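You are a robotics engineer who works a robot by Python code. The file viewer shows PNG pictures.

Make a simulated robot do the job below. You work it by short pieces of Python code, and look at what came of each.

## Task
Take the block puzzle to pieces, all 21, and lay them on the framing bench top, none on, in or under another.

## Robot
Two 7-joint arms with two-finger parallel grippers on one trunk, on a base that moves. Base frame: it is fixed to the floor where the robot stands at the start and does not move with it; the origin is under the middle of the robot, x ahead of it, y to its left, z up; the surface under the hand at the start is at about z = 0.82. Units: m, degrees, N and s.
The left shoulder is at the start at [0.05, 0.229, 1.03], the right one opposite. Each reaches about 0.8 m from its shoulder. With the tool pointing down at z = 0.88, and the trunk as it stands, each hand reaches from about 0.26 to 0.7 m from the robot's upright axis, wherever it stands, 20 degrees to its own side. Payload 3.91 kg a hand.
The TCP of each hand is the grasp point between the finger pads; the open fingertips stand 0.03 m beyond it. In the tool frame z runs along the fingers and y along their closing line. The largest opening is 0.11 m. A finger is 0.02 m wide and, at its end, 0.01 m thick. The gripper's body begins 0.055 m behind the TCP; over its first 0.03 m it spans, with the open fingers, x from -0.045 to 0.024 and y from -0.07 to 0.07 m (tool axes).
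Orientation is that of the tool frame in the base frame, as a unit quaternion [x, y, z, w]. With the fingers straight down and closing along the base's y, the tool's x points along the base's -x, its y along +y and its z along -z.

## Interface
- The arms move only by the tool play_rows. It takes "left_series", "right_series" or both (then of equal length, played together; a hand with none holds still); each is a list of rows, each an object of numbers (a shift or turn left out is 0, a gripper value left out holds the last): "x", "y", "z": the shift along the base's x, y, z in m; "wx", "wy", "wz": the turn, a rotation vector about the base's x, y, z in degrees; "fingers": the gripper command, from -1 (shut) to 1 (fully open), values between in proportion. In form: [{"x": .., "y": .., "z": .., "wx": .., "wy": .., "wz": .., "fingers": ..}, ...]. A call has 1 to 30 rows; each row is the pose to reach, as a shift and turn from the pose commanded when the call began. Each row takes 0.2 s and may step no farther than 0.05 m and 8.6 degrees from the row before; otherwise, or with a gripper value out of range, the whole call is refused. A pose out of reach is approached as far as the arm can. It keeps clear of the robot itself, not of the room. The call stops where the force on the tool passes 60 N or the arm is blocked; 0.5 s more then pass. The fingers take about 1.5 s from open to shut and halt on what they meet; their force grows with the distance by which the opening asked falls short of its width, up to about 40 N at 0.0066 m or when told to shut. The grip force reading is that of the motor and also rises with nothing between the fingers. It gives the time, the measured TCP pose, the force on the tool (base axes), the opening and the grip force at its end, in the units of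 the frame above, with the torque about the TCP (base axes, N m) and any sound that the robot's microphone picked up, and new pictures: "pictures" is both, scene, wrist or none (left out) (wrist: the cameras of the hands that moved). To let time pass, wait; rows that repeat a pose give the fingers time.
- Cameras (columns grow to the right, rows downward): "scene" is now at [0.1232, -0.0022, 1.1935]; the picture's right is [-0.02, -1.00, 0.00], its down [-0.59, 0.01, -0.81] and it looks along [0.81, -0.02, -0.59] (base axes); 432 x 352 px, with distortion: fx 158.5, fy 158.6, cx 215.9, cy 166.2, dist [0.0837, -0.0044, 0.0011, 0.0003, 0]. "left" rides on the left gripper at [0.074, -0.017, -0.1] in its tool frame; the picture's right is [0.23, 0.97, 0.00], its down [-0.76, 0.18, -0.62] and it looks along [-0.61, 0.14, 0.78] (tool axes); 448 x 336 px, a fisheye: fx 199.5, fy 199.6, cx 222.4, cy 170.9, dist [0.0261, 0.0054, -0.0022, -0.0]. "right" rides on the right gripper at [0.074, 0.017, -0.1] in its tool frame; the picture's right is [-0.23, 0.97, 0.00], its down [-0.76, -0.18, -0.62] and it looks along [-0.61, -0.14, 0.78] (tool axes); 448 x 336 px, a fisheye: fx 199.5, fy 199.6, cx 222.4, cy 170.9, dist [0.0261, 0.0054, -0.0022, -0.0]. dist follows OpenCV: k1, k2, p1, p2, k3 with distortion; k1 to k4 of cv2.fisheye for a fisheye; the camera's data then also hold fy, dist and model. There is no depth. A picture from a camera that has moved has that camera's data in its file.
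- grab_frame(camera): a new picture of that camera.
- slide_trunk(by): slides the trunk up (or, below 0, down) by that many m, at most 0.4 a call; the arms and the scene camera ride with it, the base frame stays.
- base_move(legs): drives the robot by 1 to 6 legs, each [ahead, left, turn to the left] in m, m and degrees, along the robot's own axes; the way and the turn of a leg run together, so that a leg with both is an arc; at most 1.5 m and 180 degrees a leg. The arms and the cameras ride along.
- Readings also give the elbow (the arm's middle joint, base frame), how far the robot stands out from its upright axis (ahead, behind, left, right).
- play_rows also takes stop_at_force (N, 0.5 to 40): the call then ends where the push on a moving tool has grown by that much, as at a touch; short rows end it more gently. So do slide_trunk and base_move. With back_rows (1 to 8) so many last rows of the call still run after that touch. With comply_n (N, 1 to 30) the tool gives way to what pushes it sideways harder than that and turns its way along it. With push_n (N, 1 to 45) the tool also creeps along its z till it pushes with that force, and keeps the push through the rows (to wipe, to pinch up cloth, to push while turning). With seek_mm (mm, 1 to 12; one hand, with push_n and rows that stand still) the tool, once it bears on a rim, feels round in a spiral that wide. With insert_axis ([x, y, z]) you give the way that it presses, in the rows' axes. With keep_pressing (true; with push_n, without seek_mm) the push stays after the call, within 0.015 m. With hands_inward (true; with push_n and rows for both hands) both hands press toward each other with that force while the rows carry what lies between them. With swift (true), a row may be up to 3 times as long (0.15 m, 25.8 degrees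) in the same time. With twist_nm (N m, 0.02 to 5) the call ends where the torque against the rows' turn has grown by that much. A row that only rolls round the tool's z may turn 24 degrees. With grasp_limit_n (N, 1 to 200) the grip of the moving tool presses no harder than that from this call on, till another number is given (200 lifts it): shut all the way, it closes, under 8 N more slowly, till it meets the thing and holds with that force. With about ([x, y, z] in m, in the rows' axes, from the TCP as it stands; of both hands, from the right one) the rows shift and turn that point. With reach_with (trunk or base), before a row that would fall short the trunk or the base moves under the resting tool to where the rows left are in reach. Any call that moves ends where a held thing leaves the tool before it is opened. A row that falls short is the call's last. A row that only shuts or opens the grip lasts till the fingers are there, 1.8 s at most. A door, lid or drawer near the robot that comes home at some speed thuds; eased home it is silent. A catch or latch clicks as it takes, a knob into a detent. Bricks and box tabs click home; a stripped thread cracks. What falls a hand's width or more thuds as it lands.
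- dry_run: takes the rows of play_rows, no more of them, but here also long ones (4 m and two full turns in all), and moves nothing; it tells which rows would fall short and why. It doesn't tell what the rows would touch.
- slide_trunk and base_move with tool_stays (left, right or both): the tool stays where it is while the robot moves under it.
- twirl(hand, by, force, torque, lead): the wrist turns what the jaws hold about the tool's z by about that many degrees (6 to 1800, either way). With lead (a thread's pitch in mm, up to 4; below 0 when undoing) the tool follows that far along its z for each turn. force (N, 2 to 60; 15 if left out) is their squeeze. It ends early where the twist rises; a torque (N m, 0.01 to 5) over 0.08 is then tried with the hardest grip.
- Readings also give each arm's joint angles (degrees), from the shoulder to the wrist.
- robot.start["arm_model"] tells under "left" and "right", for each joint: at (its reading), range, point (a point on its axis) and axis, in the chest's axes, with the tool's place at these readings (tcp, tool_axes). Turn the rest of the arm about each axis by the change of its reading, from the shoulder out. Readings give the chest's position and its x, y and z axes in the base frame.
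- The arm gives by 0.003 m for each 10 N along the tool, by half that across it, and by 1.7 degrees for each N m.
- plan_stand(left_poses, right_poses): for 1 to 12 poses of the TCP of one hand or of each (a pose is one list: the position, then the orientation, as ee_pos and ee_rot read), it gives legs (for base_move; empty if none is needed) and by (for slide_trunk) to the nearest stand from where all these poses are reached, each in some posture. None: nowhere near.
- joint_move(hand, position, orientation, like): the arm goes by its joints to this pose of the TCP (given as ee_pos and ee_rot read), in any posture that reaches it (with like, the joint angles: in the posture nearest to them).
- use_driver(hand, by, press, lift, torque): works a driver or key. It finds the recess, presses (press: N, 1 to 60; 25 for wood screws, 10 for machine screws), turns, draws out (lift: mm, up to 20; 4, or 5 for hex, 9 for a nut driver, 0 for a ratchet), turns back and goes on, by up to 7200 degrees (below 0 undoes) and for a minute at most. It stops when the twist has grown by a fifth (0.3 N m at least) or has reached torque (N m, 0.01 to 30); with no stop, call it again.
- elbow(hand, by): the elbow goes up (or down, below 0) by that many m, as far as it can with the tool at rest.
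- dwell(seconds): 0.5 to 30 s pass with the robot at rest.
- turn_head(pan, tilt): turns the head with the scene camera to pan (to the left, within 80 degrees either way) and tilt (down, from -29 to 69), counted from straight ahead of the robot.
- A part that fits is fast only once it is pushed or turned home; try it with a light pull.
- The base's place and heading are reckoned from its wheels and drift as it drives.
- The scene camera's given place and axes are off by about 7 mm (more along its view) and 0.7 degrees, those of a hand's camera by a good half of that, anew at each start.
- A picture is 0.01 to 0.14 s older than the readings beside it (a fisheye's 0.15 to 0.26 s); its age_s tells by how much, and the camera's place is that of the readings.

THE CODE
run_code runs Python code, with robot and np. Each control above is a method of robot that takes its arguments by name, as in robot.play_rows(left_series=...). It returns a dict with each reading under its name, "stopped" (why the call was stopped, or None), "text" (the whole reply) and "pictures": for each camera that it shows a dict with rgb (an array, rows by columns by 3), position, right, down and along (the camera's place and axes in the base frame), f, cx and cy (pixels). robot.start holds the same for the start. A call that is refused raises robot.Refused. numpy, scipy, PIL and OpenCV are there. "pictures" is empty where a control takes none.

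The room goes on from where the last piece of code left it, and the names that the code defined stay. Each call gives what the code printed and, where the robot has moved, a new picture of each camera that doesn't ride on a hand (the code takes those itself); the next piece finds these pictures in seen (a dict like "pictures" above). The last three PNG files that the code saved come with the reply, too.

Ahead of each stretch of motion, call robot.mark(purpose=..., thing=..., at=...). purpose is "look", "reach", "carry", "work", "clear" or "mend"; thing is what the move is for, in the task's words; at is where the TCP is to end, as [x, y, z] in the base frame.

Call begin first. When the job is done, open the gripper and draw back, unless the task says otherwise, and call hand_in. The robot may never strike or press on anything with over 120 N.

Request:
begin()

```text
The code runs in /workdir/runs/start0.
time_s: 0.0
left_ee_pos: [0.4679, 0.2877, 1.127]
left_ee_rot: [-0.001, 1.0, 0.0, 0.0]
left_wrist_force: [0.3, -0.1, 0.0]
left_ft_torque: [-0.05, 0.02, -0.05]
left_width: 0.1101
left_gripper_force: 0.1
left_joint angles: [129.9, 42.6, -99.0, 74.0, -65.9, 115.2, -145.4]
left_elbow: [0.2373, 0.422, 1.1807]
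right_ee_pos: [0.4037, -0.098, 1.1492]
right_ee_rot: [0.001, 1.0, 0.0, 0.0]
right_wrist_force: [-0.2, 0.2, 0.7]
right_ft_torque: [0.0, -0.01, -0.04]
right_width: 0.1099
right_gripper_force: 0.0
right_joint angles: [125.7, 23.9, -81.9, 81.3, -58.4, 115.2, -112.9]
right_elbow: [0.2843, -0.3364, 1.2021]
trunk travel left (down, up): [-0.25, 0.253]
robot x, y, heading: [-0.0027, -0.0004, 0.4]
stands out: [0.516, 0.295, 0.489, 0.402]
chest position: [-0.0004, -0.0019, 1.0298]
chest axes: [[1.0, 0.0, 0.0], [0.0, 1.0, 0.0], [0.0, 0.0, 1.0]]
head pan, tilt: [-1.3, 36.2]
at 0 s; pictures: scene
```

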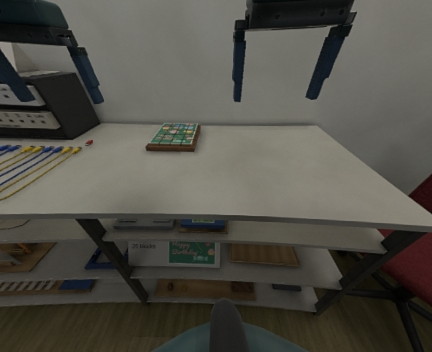

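```python
import pickle, os
from PIL import Image
print(robot.start.keys())
for k,v in robot.start.items():
    if k not in('pictures',): print(k, v if k!='text' else '')
def save(p,name,scale=3):
    im=Image.fromarray(p['rgb'])
    im=im.resize((im.width*scale,im.height*scale),Image.BICUBIC)
    im.save(name)
P={}
for c in ['scene','left','right']:
    r=robot.grab_frame(camera=c)
    p=r['pictures'][c]; P[c]=p
    print(c,{k:v for k,v in p.items() if k!='rgb'})
    save(p,f'{c}.png')
```

```text
dict_keys(['stopped', 'text', 'time_s', 'left_ee_pos', 'left_ee_rot', 'left_wrist_force', 'left_ft_torque', 'left_width', 'left_gripper_force', 'left_joint angles', 'left_elbow', 'right_ee_pos', 'right_ee_rot', 'right_wrist_force', 'right_ft_torque', 'right_width', 'right_gripper_force', 'right_joint angles', 'right_elbow', 'trunk travel left (down, up)', 'robot x, y, heading', 'stands out', 'chest position', 'chest axes', 'head pan, tilt', 'pictures', 'arm_model'])
stopped None
text 
time_s 0.0
left_ee_pos [0.4679, 0.2877, 1.127]
left_ee_rot [-0.001, 1.0, 0.0, 0.0]
left_wrist_force [0.3, -0.1, 0.0]
left_ft_torque [-0.05, 0.02, -0.05]
left_width 0.1101
left_gripper_force 0.1
left_joint angles [129.9, 42.6, -99.0, 74.0, -65.9, 115.2, -145.4]
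left_elbow [0.2373, 0.422, 1.1807]
right_ee_pos [0.4037, -0.098, 1.1492]
right_ee_rot [0.001, 1.0, 0.0, 0.0]
right_wrist_force [-0.2, 0.2, 0.7]
right_ft_torque [0.0, -0.01, -0.04]
right_width 0.1099
right_gripper_force 0.0
right_joint angles [125.7, 23.9, -81.9, 81.3, -58.4, 115.2, -112.9]
right_elbow [0.2843, -0.3364, 1.2021]
trunk travel left (down, up) [-0.25, 0.253]
robot x, y, heading [-0.0027, -0.0004, 0.4]
stands out [0.516, 0.295, 0.489, 0.402]
chest position [-0.0004, -0.0019, 1.0298]
chest axes [[1.0, 0.0, 0.0], [0.0, 1.0, 0.0], [0.0, 0.0, 1.0]]
head pan, tilt [-1.3, 36.2]
arm_model {'left': {'at': [129.85, 42.58, -99.05, 74.02, -65.9, 115.16, -145.38], 'range': [[-66.0, 170.0], [-23.0, 147.0], [-147.0, 147.0], [2.0, 144.0], [-164.0, 164.0], [-115.0, 115.0], [-172.0, 172.0]], 'point': [[0.05, 0.1646, 0.0], [0.05, 0.229, 0.0], [0.1026, 0.2919, 0.0439], [0.2375, 0.4242, 0.1524], [0.3166, 0.392, 0.2006], [0.4687, 0.2874, 0.2874], [0.4687, 0.2874, 0.2324]], 'axis': [[0.0, -1.0, 0.0], [-0.6408, 0.0, 0.7677], [-0.5653, -0.6767, -0.4718], [0.5512, 0.1158, -0.8263], [-0.7456, 0.5128, -0.4255], [0.5669, 0.8238, -0.0006], [0.0, 0.0007, 1.0]], 'slides': [False, False, False, False, False, False, False], 'tcp': [0.4687, 0.2873, 0.0974], 'tool_axes': [[-1.0, -0.0016, 0.0], [-0.0016, 1.0, -0.0007], [0.0, -0.0007, -1.0]]}, 'right': {'at': [125.7, 23.93, -81.92, 81.28, -58.36, 115.16, -112.94], 'range': [[-66.0, 170.0], [-23.0, 147.0], [-147.0, 147.0], [2.0, 144.0], [-164.0, 164.0], [-115.0, 115.0], [-172.0, 172.0]], 'point': [[0.05, -0.1646, 0.0], [0.05, -0.229, 0.0], [0.119, -0.2667, 0.0496], [0.285, -0.3366, 0.1723], [0.3329, -0.2674, 0.2227], [0.405, -0.0975, 0.3094], [0.405, -0.0974, 0.2544]], 'axis': [[0.0, -1.0, 0.0], [0.5836, 0.0, -0.812], [0.7423, -0.4056, 0.5334], [-0.6241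, -0.1285, 0.7707], [0.3537, 0.8331, 0.4253], [-0.9205, 0.3907, 0.0004], [-0.0003, 0.0002, -1.0]], 'slides': [False, False, False, False, False, False, False], 'tcp': [0.405, -0.0974, 0.1194], 'tool_axes': [[-1.0, 0.0009, 0.0003], [0.0009, 1.0, 0.0002], [-0.0003, 0.0002, -1.0]]}}
scene {'position': array([ 0.1232, -0.0022,  1.1935]), 'right': array([-0.0229, -0.9997,  0.    ]), 'down': array([-0.5908,  0.0135, -0.8067]), 'along': array([ 0.8065, -0.0184, -0.591 ]), 'f': 158.5, 'cx': 215.9, 'cy': 166.2, 'fy': 158.6, 'dist': array([ 0.0837, -0.0044,  0.0011,  0.0003,  0.    ]), 'model': 'radial', 'age_s': 0.05}
left {'position': array([0.3943, 0.2703, 1.2293]), 'right': array([-0.229 ,  0.9734, -0.0018]), 'down': array([0.7608, 0.1802, 0.6234]), 'along': array([ 0.6072,  0.1415, -0.7819]), 'f': 199.5, 'cx': 222.4, 'cy': 170.9, 'fy': 199.6, 'dist': array([ 0.0261,  0.0054, -0.0022, -0.    ]), 'model': 'fisheye', 'age_s': 0.208}
right {'position': array([ 0.3315, -0.0797,  1.2502]), 'right': array([ 2.280e-01,  9.736e-01, -1.000e-04]), 'down': array([ 0.7621, -0.1784,  0.6223]), 'along': array([ 0.6059, -0.142 , -0.7828]), 'f': 199.5, 'cx': 222.4, 'cy': 170.9, 'fy': 199.6, 'dist': array([ 0.0261,  0.0054, -0.0022, -0.    ]), 'model': 'fisheye', 'age_s': 0.218}
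at 0 s; pictures: scene.png, left.png, right.png
```

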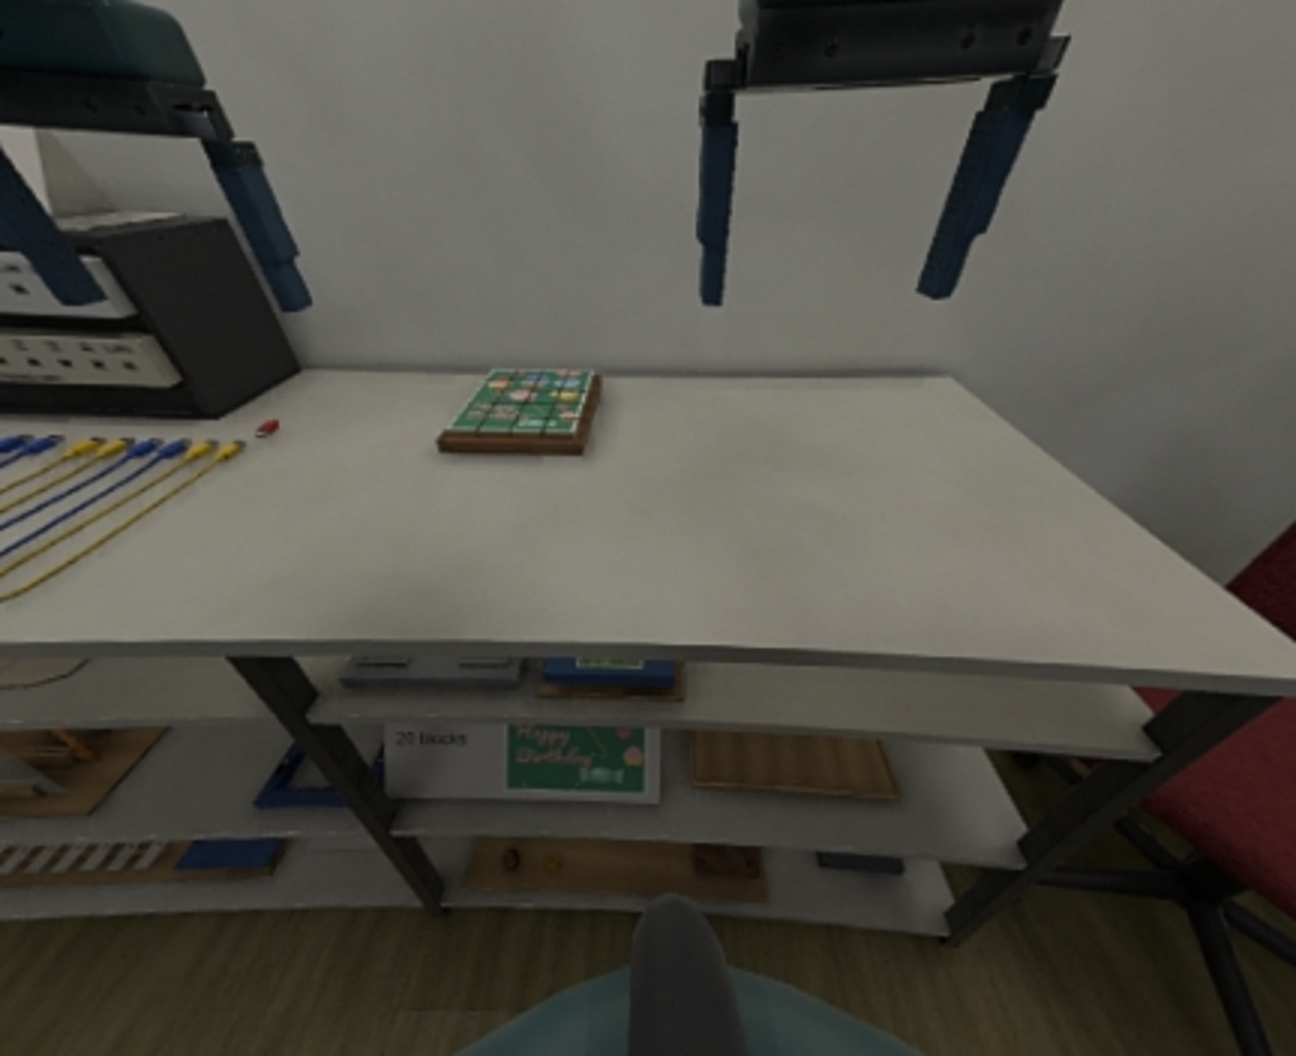

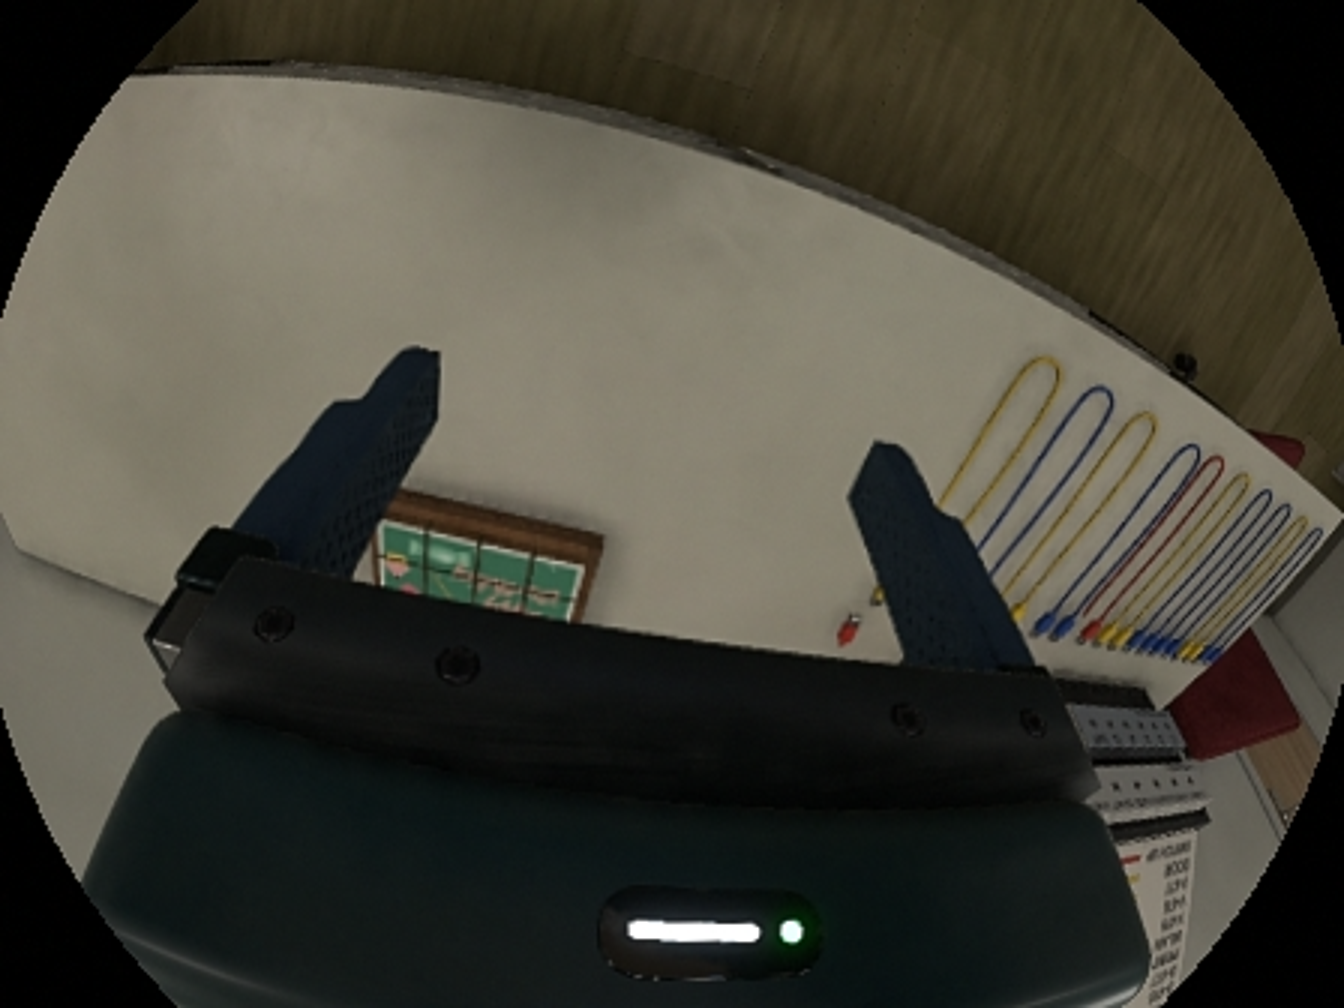

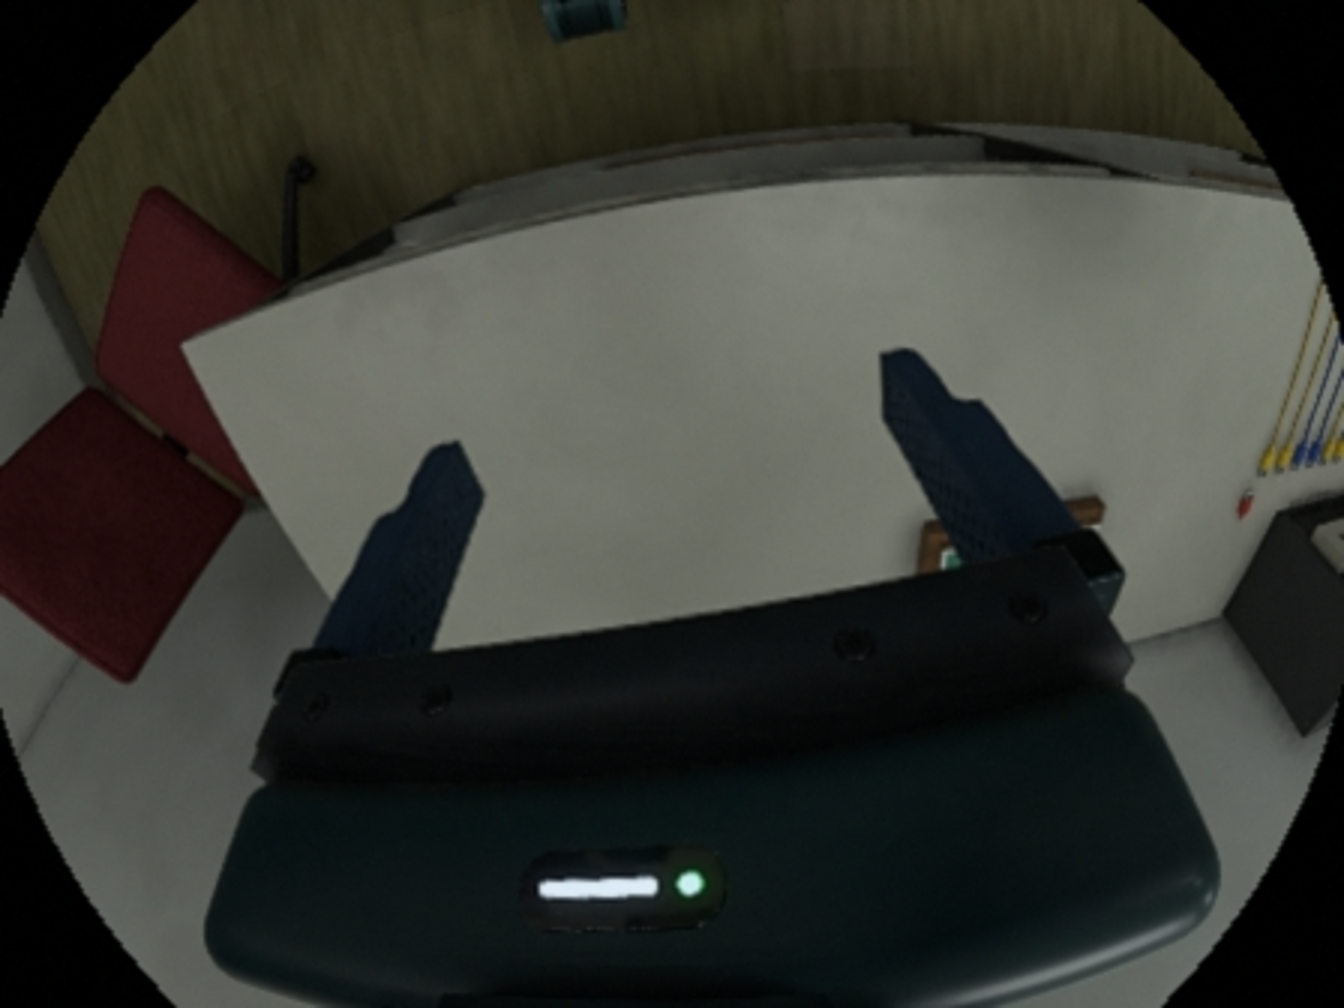

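```python
import cv2
def ray(p,u,v):
    K=np.array([[p['f'],0,p['cx']],[0,p.get('fy',p['f']),p['cy']],[0,0,1.]])
    pt=np.array([[[u,v]]],float)
    if p['model']=='fisheye':
        x,y=cv2.fisheye.undistortPoints(pt,K,np.array(p['dist'],float))[0,0]
    else:
        x,y=cv2.undistortPoints(pt,K,np.array(p['dist'],float))[0,0]
    d=x*np.array(p['right'])+y*np.array(p['down'])+np.array(p['along'])
    return d/np.linalg.norm(d)
def onz(p,u,v,z):
    d=ray(p,u,v); o=np.array(p['position'])
    return o+d*(z-o[2])/d[2]
def proj(p,X):
    X=np.atleast_2d(np.array(X,float))-np.array(p['position'])
    c=np.stack([X@np.array(p['right']),X@np.array(p['down']),X@np.array(p['along'])],1)
    fy=p.get('fy',p['f']); d=p['dist']
    if p['model']=='fisheye':
        r=np.hypot(c[:,0],c[:,1]); th=np.arctan2(r,c[:,2])
        td=th*(1+d[0]*th**2+d[1]*th**4+d[2]*th**6+d[3]*th**8)
        s=td/np.maximum(r,1e-12)
        x=c[:,0]*s;y=c[:,1]*s
    else:
        x0=c[:,0]/c[:,2];y0=c[:,1]/c[:,2];r2=x0*x0+y0*y0
        k=1+d[0]*r2+d[1]*r2*r2+d[4]*r2**3
        x=x0*k+2*d[2]*x0*y0+d[3]*(r2+2*x0*x0); y=y0*k+d[2]*(r2+2*y0*y0)+2*d[3]*x0*y0
    return np.stack([p['f']*x+p['cx'],fy*y+p['cy']],1)
def crop(p,box,name,scale=10,gain=1.0):
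    a=p['rgb'] if isinstance(p,dict) else p
    im=Image.fromarray(np.clip(a.astype(float)*gain,0,255).astype(np.uint8)).crop(box)
    im=im.resize((im.width*scale,im.height*scale),Image.BICUBIC); im.save(name)
def avg(cam,n=8):
    ps=[robot.grab_frame(camera=cam)['pictures'][cam] for _ in range(n)]
    p=dict(ps[-1]); p['rgb']=np.mean([q['rgb'].astype(float) for q in ps],0).round().astype(np.uint8)
    return p
P0={c:avg(c) for c in ['scene','left','right']}
crop(P0['scene'],(135,110,215,160),'a.png',16,1.4)
crop(P0['left'],(110,150,220,220),'b.png',12,1.5)
crop(P0['scene'],(110,205,310,310),'c.png',7,2)
for uv in [(146,150.5),(194.5,151.5),(200.5,129),(100,123),(317,125),(0,213),(216,215),(431,227)]:
    print(uv,onz(P0['scene'],*uv,0.82).round(3))
```

```text
(146, 150.5) [0.761 0.3   0.82 ]
(194.5, 151.5) [0.748 0.081 0.82 ]
(200.5, 129) [1.001 0.068 0.82 ]
(100, 123) [1.083 0.664 0.82 ]
(317, 125) [ 1.028 -0.615  0.82 ]
(0, 213) [0.439 0.557 0.82 ]
(216, 215) [ 0.403 -0.009  0.82 ]
(431, 227) [ 0.373 -0.53   0.82 ]
at 0 s; pictures: a.png, b.png, c.png
```

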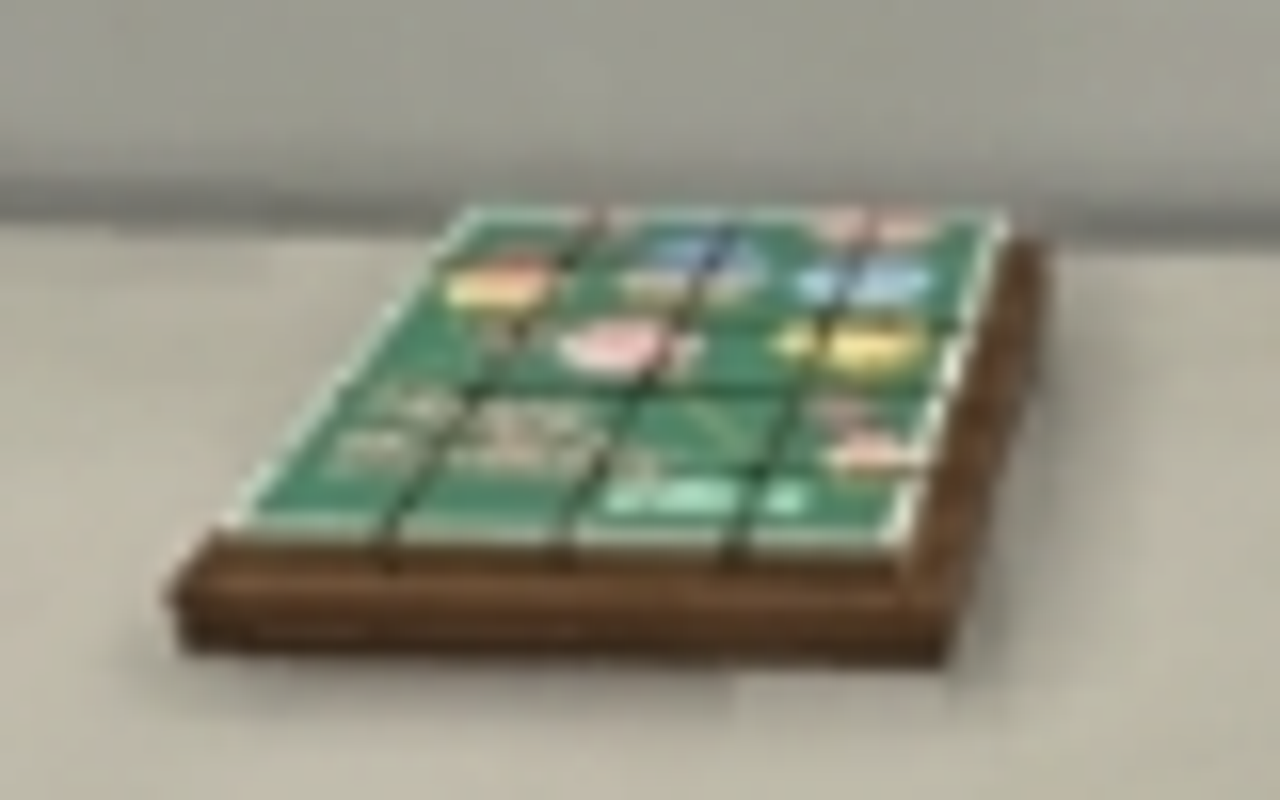

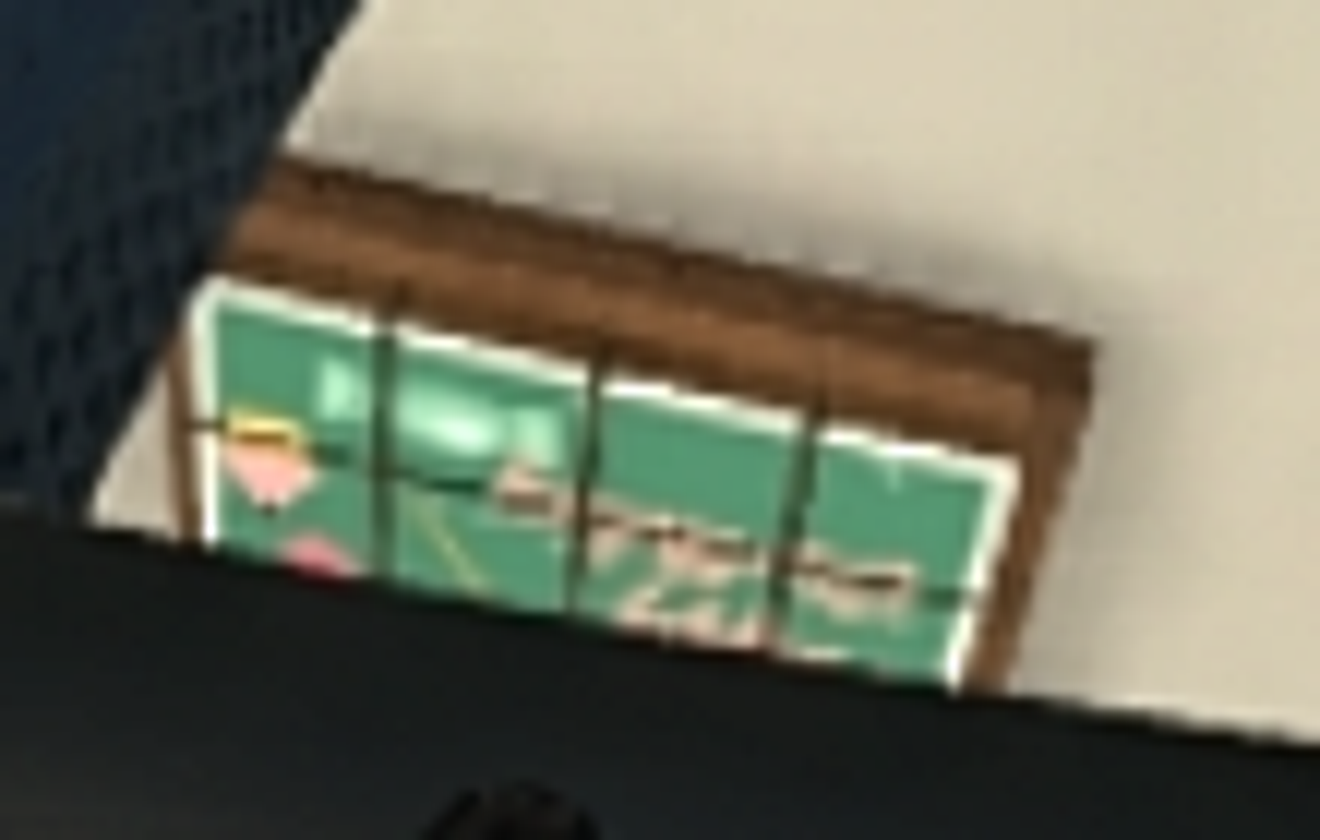

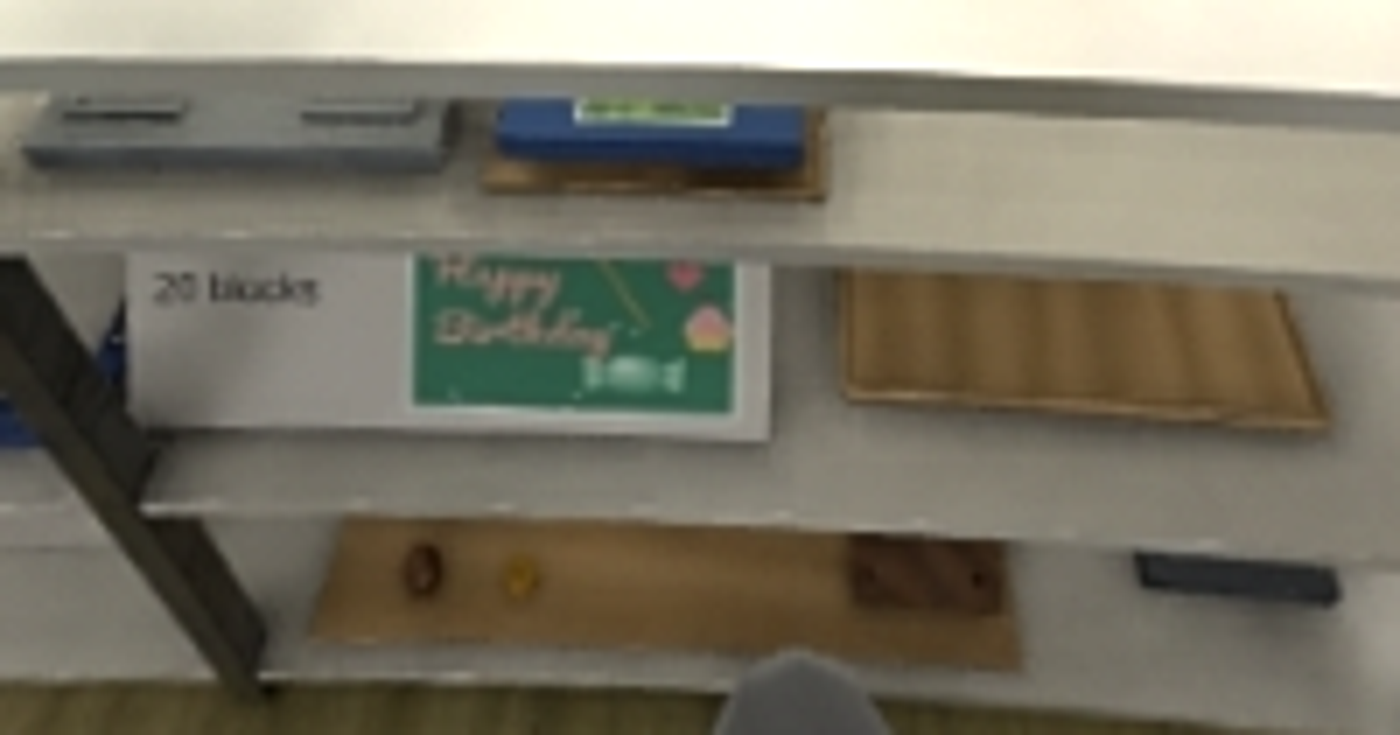

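```python
S=P0['scene'];L=P0['left'];R=P0['right']
def tri(obs):
    A=np.zeros((3,3));b=np.zeros(3)
    for p,u,v in obs:
        d=ray(p,u,v);M=np.eye(3)-np.outer(d,d);A+=M;b+=M@np.array(p['position'])
    X=np.linalg.solve(A,b)
    return X,[ (proj(p,X)[0]-[u,v]).round(1) for p,u,v in obs]
def px(box,scale,x,y): return (box[0]+(x+.5)/scale-.5, box[1]+(y+.5)/scale-.5)
bs=(135,110);bl=(110,150)
print('blk FL',tri([(S,*px(bs,16,212,527)),(L,*px(bl,12,1020,460))]))
print('blk FR',tri([(S,*px(bs,16,903,550)),(L,*px(bl,12,200,275))]))
print('tray bottom FL',tri([(S,*px(bs,16,180,653)),(L,*px(bl,12,1095,340))]))
for z in (0,0.05,0.1):
    print(z,onz(S,147,303,z).round(3),onz(S,315,314,z).round(3))
for z in (0.1,0.2,0.3,0.4):
    print('base',z,onz(S,232,321,z).round(3),onz(S,152,351,z).round(3),onz(S,305,351,z).round(3), 'pole',onz(S,224,299,z).round(3))
crop(S,(100,180,432,352),'a.png',4,2.5)
crop(R,(0,0,448,130),'b.png',3,2.5)
crop(S,(220,0,370,110),'c.png',8,2.0)
```

```text
blk FL (array([0.74978399, 0.27892533, 0.86432706]), [array([-0.4,  0.4]), array([-0.6,  0.5])])
blk FR (array([0.74792104, 0.09453715, 0.85722105]), [array([-0.3,  0.4]), array([-0.5,  0.5])])
tray bottom FL (array([0.73952659, 0.29158553, 0.83230457]), [array([-0.2,  0.2]), array([-0.3,  0.2])])
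0 [0.449 0.382 0.   ] [ 0.391 -0.544  0.   ]
0.05 [0.435 0.366 0.05 ] [ 0.379 -0.521  0.05 ]
0.1 [0.421 0.35  0.1  ] [ 0.368 -0.498  0.1  ]
base 0.1 [ 0.342 -0.085  0.1  ] [0.267 0.272 0.1  ] [ 0.256 -0.391  0.1  ] pole [ 0.421 -0.052  0.1  ]
base 0.2 [ 0.322 -0.078  0.2  ] [0.254 0.247 0.2  ] [ 0.244 -0.355  0.2  ] pole [ 0.394 -0.047  0.2  ]
base 0.3 [ 0.302 -0.07   0.3  ] [0.241 0.222 0.3  ] [ 0.232 -0.32   0.3  ] pole [ 0.367 -0.043  0.3  ]
base 0.4 [ 0.282 -0.063  0.4  ] [0.228 0.197 0.4  ] [ 0.22  -0.284  0.4  ] pole [ 0.34  -0.038  0.4  ]
at 0 s; pictures: a.png, b.png, c.png
```

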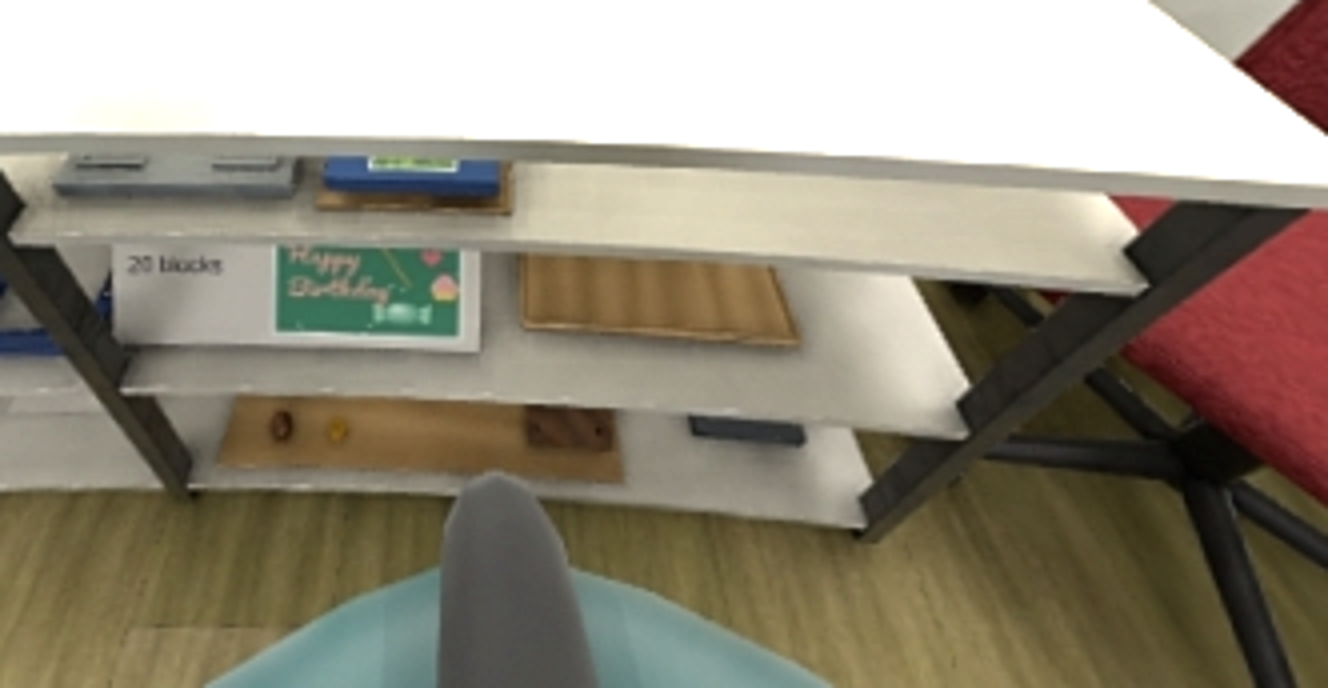

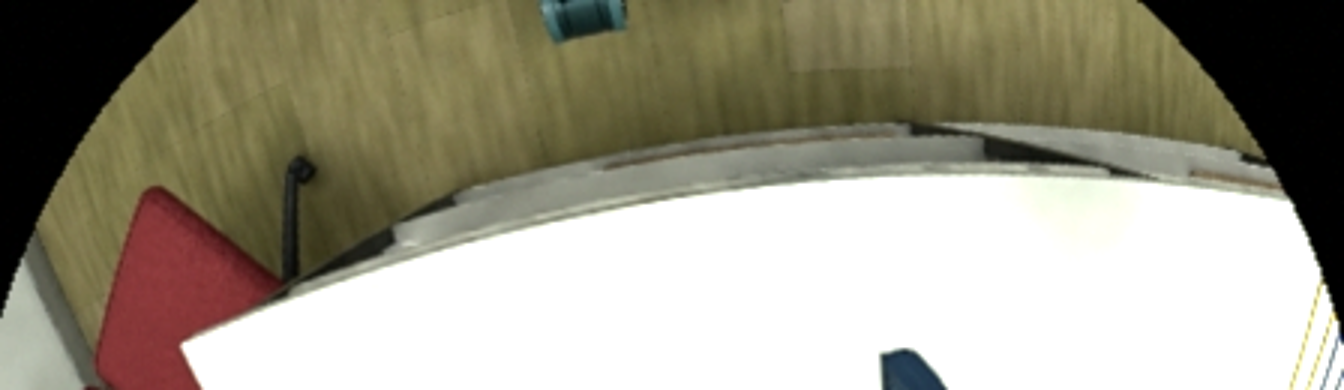

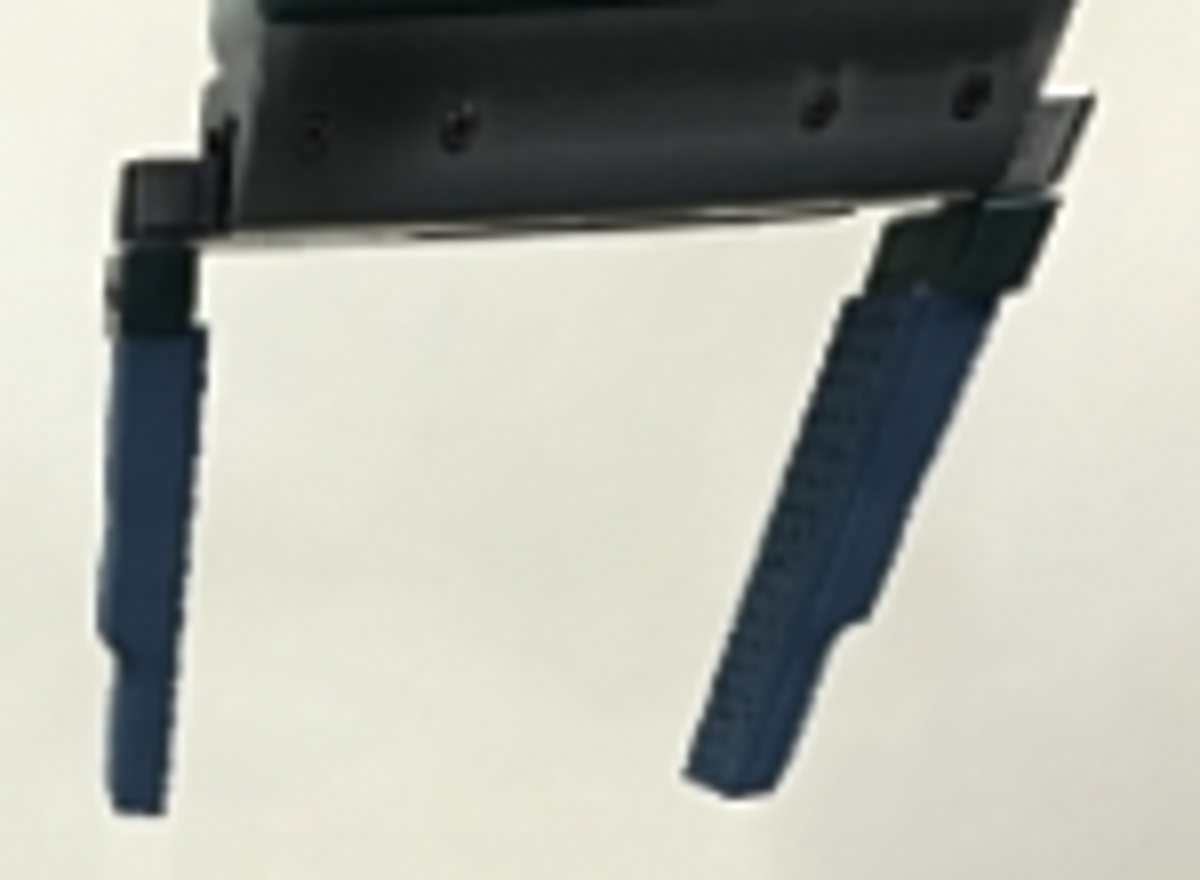

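```python
for z in (0.0,0.05,0.1,0.15,0.2):
    print(z,onz(R,186,13,z).round(3),onz(R,208,10,z).round(3), 'shelf edge',onz(R,250,45,z).round(3),onz(R,190,53,z).round(3))
print('bench corner',tri([(S,431,227),(R,60.5,114.5)]))
for z in (0.82,0.83):
  for uv in [(60.5,114.5),(150,79),(250,63),(350,58),(420,65)]:
    print(z,'R edge',onz(R,*uv,z).round(3))
  for uv in [(50,24),(150,31),(250,54),(350,99),(440,166)]:
    print(z,'L edge',onz(L,*uv,z).round(3))
print(robot.plan_stand(left_poses=[[0.80,0.30,0.885,0,1,0,0]],right_poses=[[0.79,0.07,0.885,0,1,0,0]]))
```

```text
0.0 [ 0.147 -0.247  0.   ] [ 0.165 -0.123  0.   ] shelf edge [0.422 0.064 0.   ] [ 0.388 -0.29   0.   ]
0.05 [ 0.154 -0.24   0.05 ] [ 0.172 -0.122  0.05 ] shelf edge [0.419 0.059 0.05 ] [ 0.386 -0.282  0.05 ]
0.1 [ 0.162 -0.234  0.1  ] [ 0.178 -0.12   0.1  ] shelf edge [0.415 0.053 0.1  ] [ 0.384 -0.273  0.1  ]
0.15 [ 0.169 -0.227  0.15 ] [ 0.185 -0.118  0.15 ] shelf edge [0.411 0.047 0.15 ] [ 0.381 -0.265  0.15 ]
0.2 [ 0.177 -0.22   0.2  ] [ 0.192 -0.116  0.2  ] shelf edge [0.408 0.041 0.2  ] [ 0.379 -0.256  0.2  ]
bench corner (array([ 0.36882979, -0.53203052,  0.82691201]), [array([ 5.5, -0.1]), array([ 2.6, -0.5])])
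0.82 R edge [ 0.367 -0.55   0.82 ]
0.82 R edge [ 0.378 -0.253  0.82 ]
0.82 R edge [ 0.4   -0.037  0.82 ]
0.82 R edge [0.413 0.197 0.82 ]
0.82 R edge [0.429 0.449 0.82 ]
0.82 L edge [ 0.391 -0.129  0.82 ]
0.82 L edge [0.409 0.13  0.82 ]
0.82 L edge [0.418 0.33  0.82 ]
0.82 L edge [0.434 0.586 0.82 ]
0.82 L edge [0.481 1.208 0.82 ]
0.83 R edge [ 0.366 -0.539  0.83 ]
0.83 R edge [ 0.377 -0.249  0.83 ]
0.83 R edge [ 0.399 -0.038  0.83 ]
0.83 R edge [0.411 0.191 0.83 ]
0.83 R edge [0.427 0.437 0.83 ]
0.83 L edge [ 0.391 -0.119  0.83 ]
0.83 L edge [0.409 0.133 0.83 ]
0.83 L edge [0.418 0.329 0.83 ]
0.83 L edge [0.433 0.578 0.83 ]
0.83 L edge [0.479 1.185 0.83 ]
{'stopped': None, 'text': 'legs: None\nby: None', 'legs': None, 'by': None, 'pictures': {}}
at 0 s; pictures: scene
```

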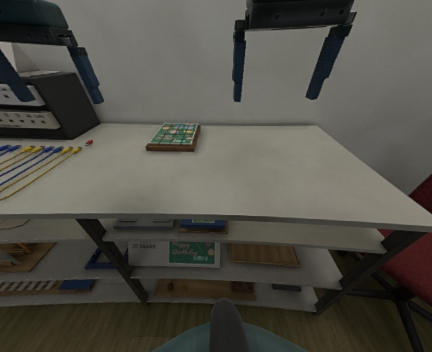

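```python
from scipy.spatial.transform import Rotation as Rot
Q0=Rot.from_quat([0,1,0,0])
def ori(yaw=0,pitch=0,roll=0):
    # yaw about the tool axis first (base z), then lean: pitch>0 = fingers point forward, roll>0 = fingers point to left
    return Rot.from_euler('x',roll,degrees=True)*Rot.from_euler('y',-pitch,degrees=True)*Rot.from_euler('z',yaw,degrees=True)*Q0
for x in (0.66,0.7,0.74,0.78,0.82,0.86,0.9):
    for pit in (0,25):
        q=list(ori(0,pit).as_quat())
        r=robot.plan_stand(left_poses=[[x,0.30,0.885]+q],right_poses=[[x,0.07,0.885]+q])
        r2=robot.plan_stand(left_poses=[[x,0.19,0.885]+q])
        print(x,pit,r['legs'],r['by'],'|',r2['legs'],r2['by'])
```

```text
0.66 0 [[0.075, 0.15, 0.0]] 0.0 | [[0.075, 0.0, 0.0], [0.0, 0.0, -15.0]] 0.0
0.66 25 [[0.075, 0.15, 0.0]] 0.0 | [[0.075, 0.0, 0.0]] 0.0
0.7 0 None None | [[0.075, 0.0, 0.0], [0.0, 0.0, -30.0]] 0.0
0.7 25 [[0.075, 0.15, 0.0]] 0.0 | [[0.075, 0.0, 0.0]] 0.0
0.74 0 None None | [[0.075, 0.0, 0.0], [0.0, 0.0, -30.0]] 0.0
0.74 25 [[0.075, 0.15, 0.0]] 0.0 | [[0.075, 0.0, 0.0], [0.0, 0.0, -15.0]] 0.0
0.78 0 None None | [[0.075, 0.075, 0.0], [0.0, 0.0, -60.0]] 0.0
0.78 25 None None | [[0.075, 0.0, 0.0], [0.0, 0.0, -30.0]] 0.0
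0.82 0 None None | [[0.075, 0.075, 0.0], [0.0, 0.0, -60.0]] 0.0
0.82 25 None None | [[0.075, 0.0, 0.0], [0.0, 0.0, -30.0]] 0.0
0.86 0 None None | [[0.075, 0.075, 0.0], [0.0, 0.0, -60.0]] 0.0
0.86 25 None None | [[0.075, 0.075, 0.0], [0.0, 0.0, -60.0]] 0.0
0.9 0 None None | None None
0.9 25 None None | [[0.075, 0.075, 0.0], [0.0, 0.0, -60.0]] 0.0
at 0 s; pictures: scene
```

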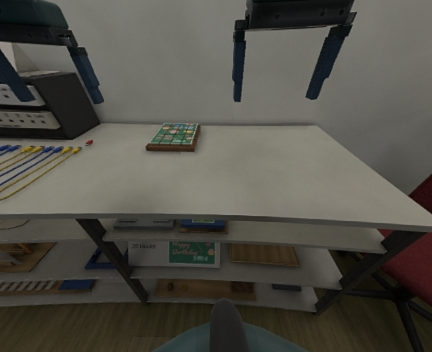

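```python
print(proj(R,[[0.17,0.18,0.1],[0.17,-0.18,0.1],[0.17,0,0.1],[0.25,0,0.1],[0.3,0,0.1]]).round(0))
print(proj(L,[[0.17,0.18,0.1],[0.17,-0.18,0.1],[0.17,0,0.1],[0.25,0,0.1],[0.3,0,0.1]]).round(0))
crop(R,(150,0,330,60),'a.png',8,3)
crop(L,(50,0,330,60),'b.png',5,3)
print(proj(R,[[0.17,-0.18,z] for z in (0.3,0.6,0.9,1.0)]).round(0))
for z in (0.5,0.8,0.9,1.0,1.1): print(z,onz(R,186,13,z).round(3),onz(R,208,10,z).round(3))
st=robot.start
def rowto(hand,pos,R_,st=None,**k):
    st=st or STATE
    p0=np.array(st[hand+'_ee_pos']);R0=Rot.from_quat(st[hand+'_ee_rot'])
    d=np.array(pos)-p0;w=np.degrees((R_*R0.inv()).as_rotvec())
    return dict(x=d[0],y=d[1],z=d[2],wx=w[0],wy=w[1],wz=w[2],**k)
STATE=robot.start
for pit in (0,15,30,45):
  for x in (0.55,0.6,0.65,0.7,0.75,0.8):
    r=robot.dry_run(left_series=[rowto('left',[x,0.11,0.885],ori(0,pit))])
    print(pit,x,r['text'][:150].replace('\n',' '))
```

```text
[[265.  -2.]
 [196.  12.]
 [230.   4.]
 [234.  18.]
 [236.  26.]]
[[215.  -9.]
 [147. -17.]
 [180. -14.]
 [177.  -0.]
 [175.   9.]]
[[191.   7.]
 [176.  -5.]
 [137. -33.]
 [108. -52.]]
0.5 [ 0.221 -0.18   0.5  ] [ 0.232 -0.106  0.5  ]
0.8 [ 0.265 -0.14   0.8  ] [ 0.271 -0.095  0.8  ]
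0.9 [ 0.28  -0.127  0.9  ] [ 0.285 -0.092  0.9  ]
1.0 [ 0.295 -0.113  1.   ] [ 0.298 -0.088  1.   ]
1.1 [ 0.309 -0.1    1.1  ] [ 0.311 -0.085  1.1  ]
0 0.55 every row is in reach
0 0.6 every row is in reach
0 0.65 left hand would fall short: row 1 (row 1: the arm is stretched; short by 0.005 m and 0.0 degrees; the last pose is in reach with the trunk moved by 0.
0 0.7 left hand would fall short: row 1 (row 1: joint 4, 7 at its end (1 is at the shoulder); short by 0.086 m and 0.0 degrees; no clear posture reaches the
0 0.75 left hand would fall short: row 1 (row 1: joint 7 at its end (1 is at the shoulder); short by 0.157 m and 0.0 degrees; no clear posture reaches the la
0 0.8 left hand would fall short: row 1 (row 1: joint 7 at its end (1 is at the shoulder); short by 0.219 m and 0.0 degrees; no clear posture reaches the la
15 0.55 every row is in reach
15 0.6 every row is in reach
15 0.65 every row is in reach
15 0.7 left hand would fall short: row 1 (row 1: the arm is stretched; short by 0.005 m and 0.0 degrees; no clear posture reaches the last pose from here; it
15 0.75 left hand would fall short: row 1 (row 1: the arm is stretched; short by 0.092 m and 4.0 degrees; no clear posture reaches the last pose from here; it
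15 0.8 left hand would fall short: row 1 (row 1: joint 7 at its end (1 is at the shoulder); short by 0.17 m and 6.0 degrees; no clear posture reaches the las
30 0.55 every row is in reach
30 0.6 every row is in reach
30 0.65 every row is in reach
30 0.7 every row is in reach
30 0.75 left hand would fall short: row 1 (row 1: the arm is stretched; short by 0.012 m and 1.0 degrees; no clear posture reaches the last pose from here; it
30 0.8 left hand would fall short: row 1 (row 1: the arm is stretched; short by 0.1 m and 6.0 degrees; no clear posture reaches the last pose from here; it d
45 0.55 every row is in reach
45 0.6 every row is in reach
45 0.65 every row is in reach
45 0.7 every row is in reach
45 0.75 every row is in reach
45 0.8 left hand would fall short: row 1 (row 1: the arm is stretched; short by 0.028 m and 3.0 degrees; no clear posture reaches the last pose from here; it
at 0 s; pictures: scene, a.png, b.png
```

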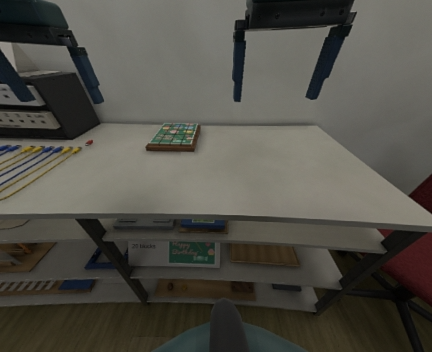

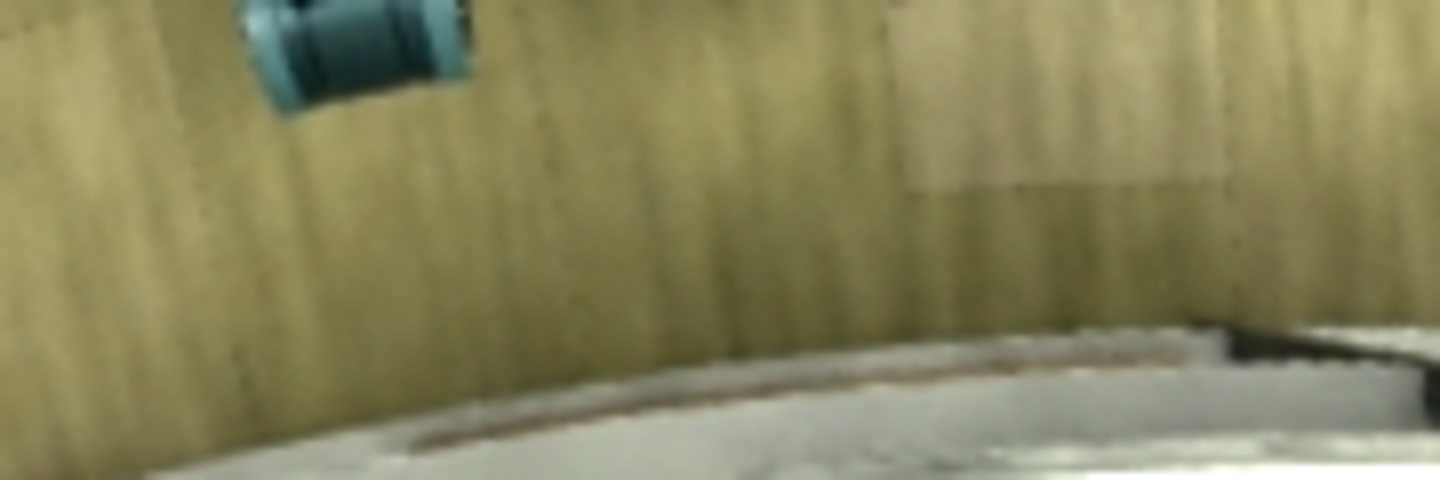

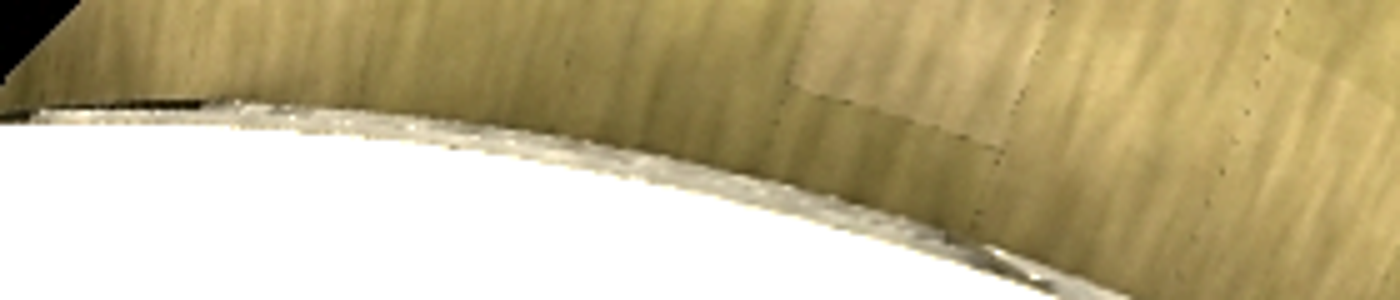

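```python
robot.mark(purpose="reach",thing="block puzzle",at=[0.63,0.41,1.127])
r=robot.base_move(legs=[[0.14,0.16,-4.0]],stop_at_force=10) if False else robot.base_move(legs=[[0.14,0.16,-4.0]])
print(r['text']); STATE=r
P1={c:avg(c) for c in ['scene','left','right']}
for c in P1: save(P1[c],c+'.png')
```

```text
time_s: 6.1
left_ee_pos: [0.6053, 0.3918, 1.1276]
left_ee_rot: [0.027, 1.0, 0.0, 0.001]
left_wrist_force: [-0.6, -0.4, 0.0]
left_ft_torque: [0.04, -0.01, 0.01]
left_width: 0.1101
left_gripper_force: 0.1
left_joint angles: [129.9, 42.6, -99.0, 74.0, -65.9, 115.2, -145.4]
left_elbow: [0.3832, 0.5383, 1.1816]
right_ee_pos: [0.5221, 0.0114, 1.1498]
right_ee_rot: [0.028, 1.0, 0.0, 0.001]
right_wrist_force: [0.5, -0.6, -0.4]
right_ft_torque: [0.02, -0.02, 0.02]
right_width: 0.1099
right_gripper_force: 0.0
right_joint angles: [125.7, 23.9, -81.9, 81.3, -58.4, 115.2, -112.9]
right_elbow: [0.3879, -0.2211, 1.2027]
trunk travel left (down, up): [-0.25, 0.253]
robot x, y, heading: [0.1226, 0.1304, -3.1]
stands out: [0.516, 0.295, 0.489, 0.402]
chest position: [0.1217, 0.1322, 1.0299]
chest axes: [[0.9984, -0.0563, 0.0], [0.0563, 0.9984, 0.0], [0.0, 0.0, 1.0]]
head pan, tilt: [-1.3, 36.2]
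stops so far: 1
stopped in leg 1: the robot was blocked (the scanner: something stands in the base's way); the commanded pose is now the measured one
at 6 s; pictures: scene, scene.png, left.png, right.png
```

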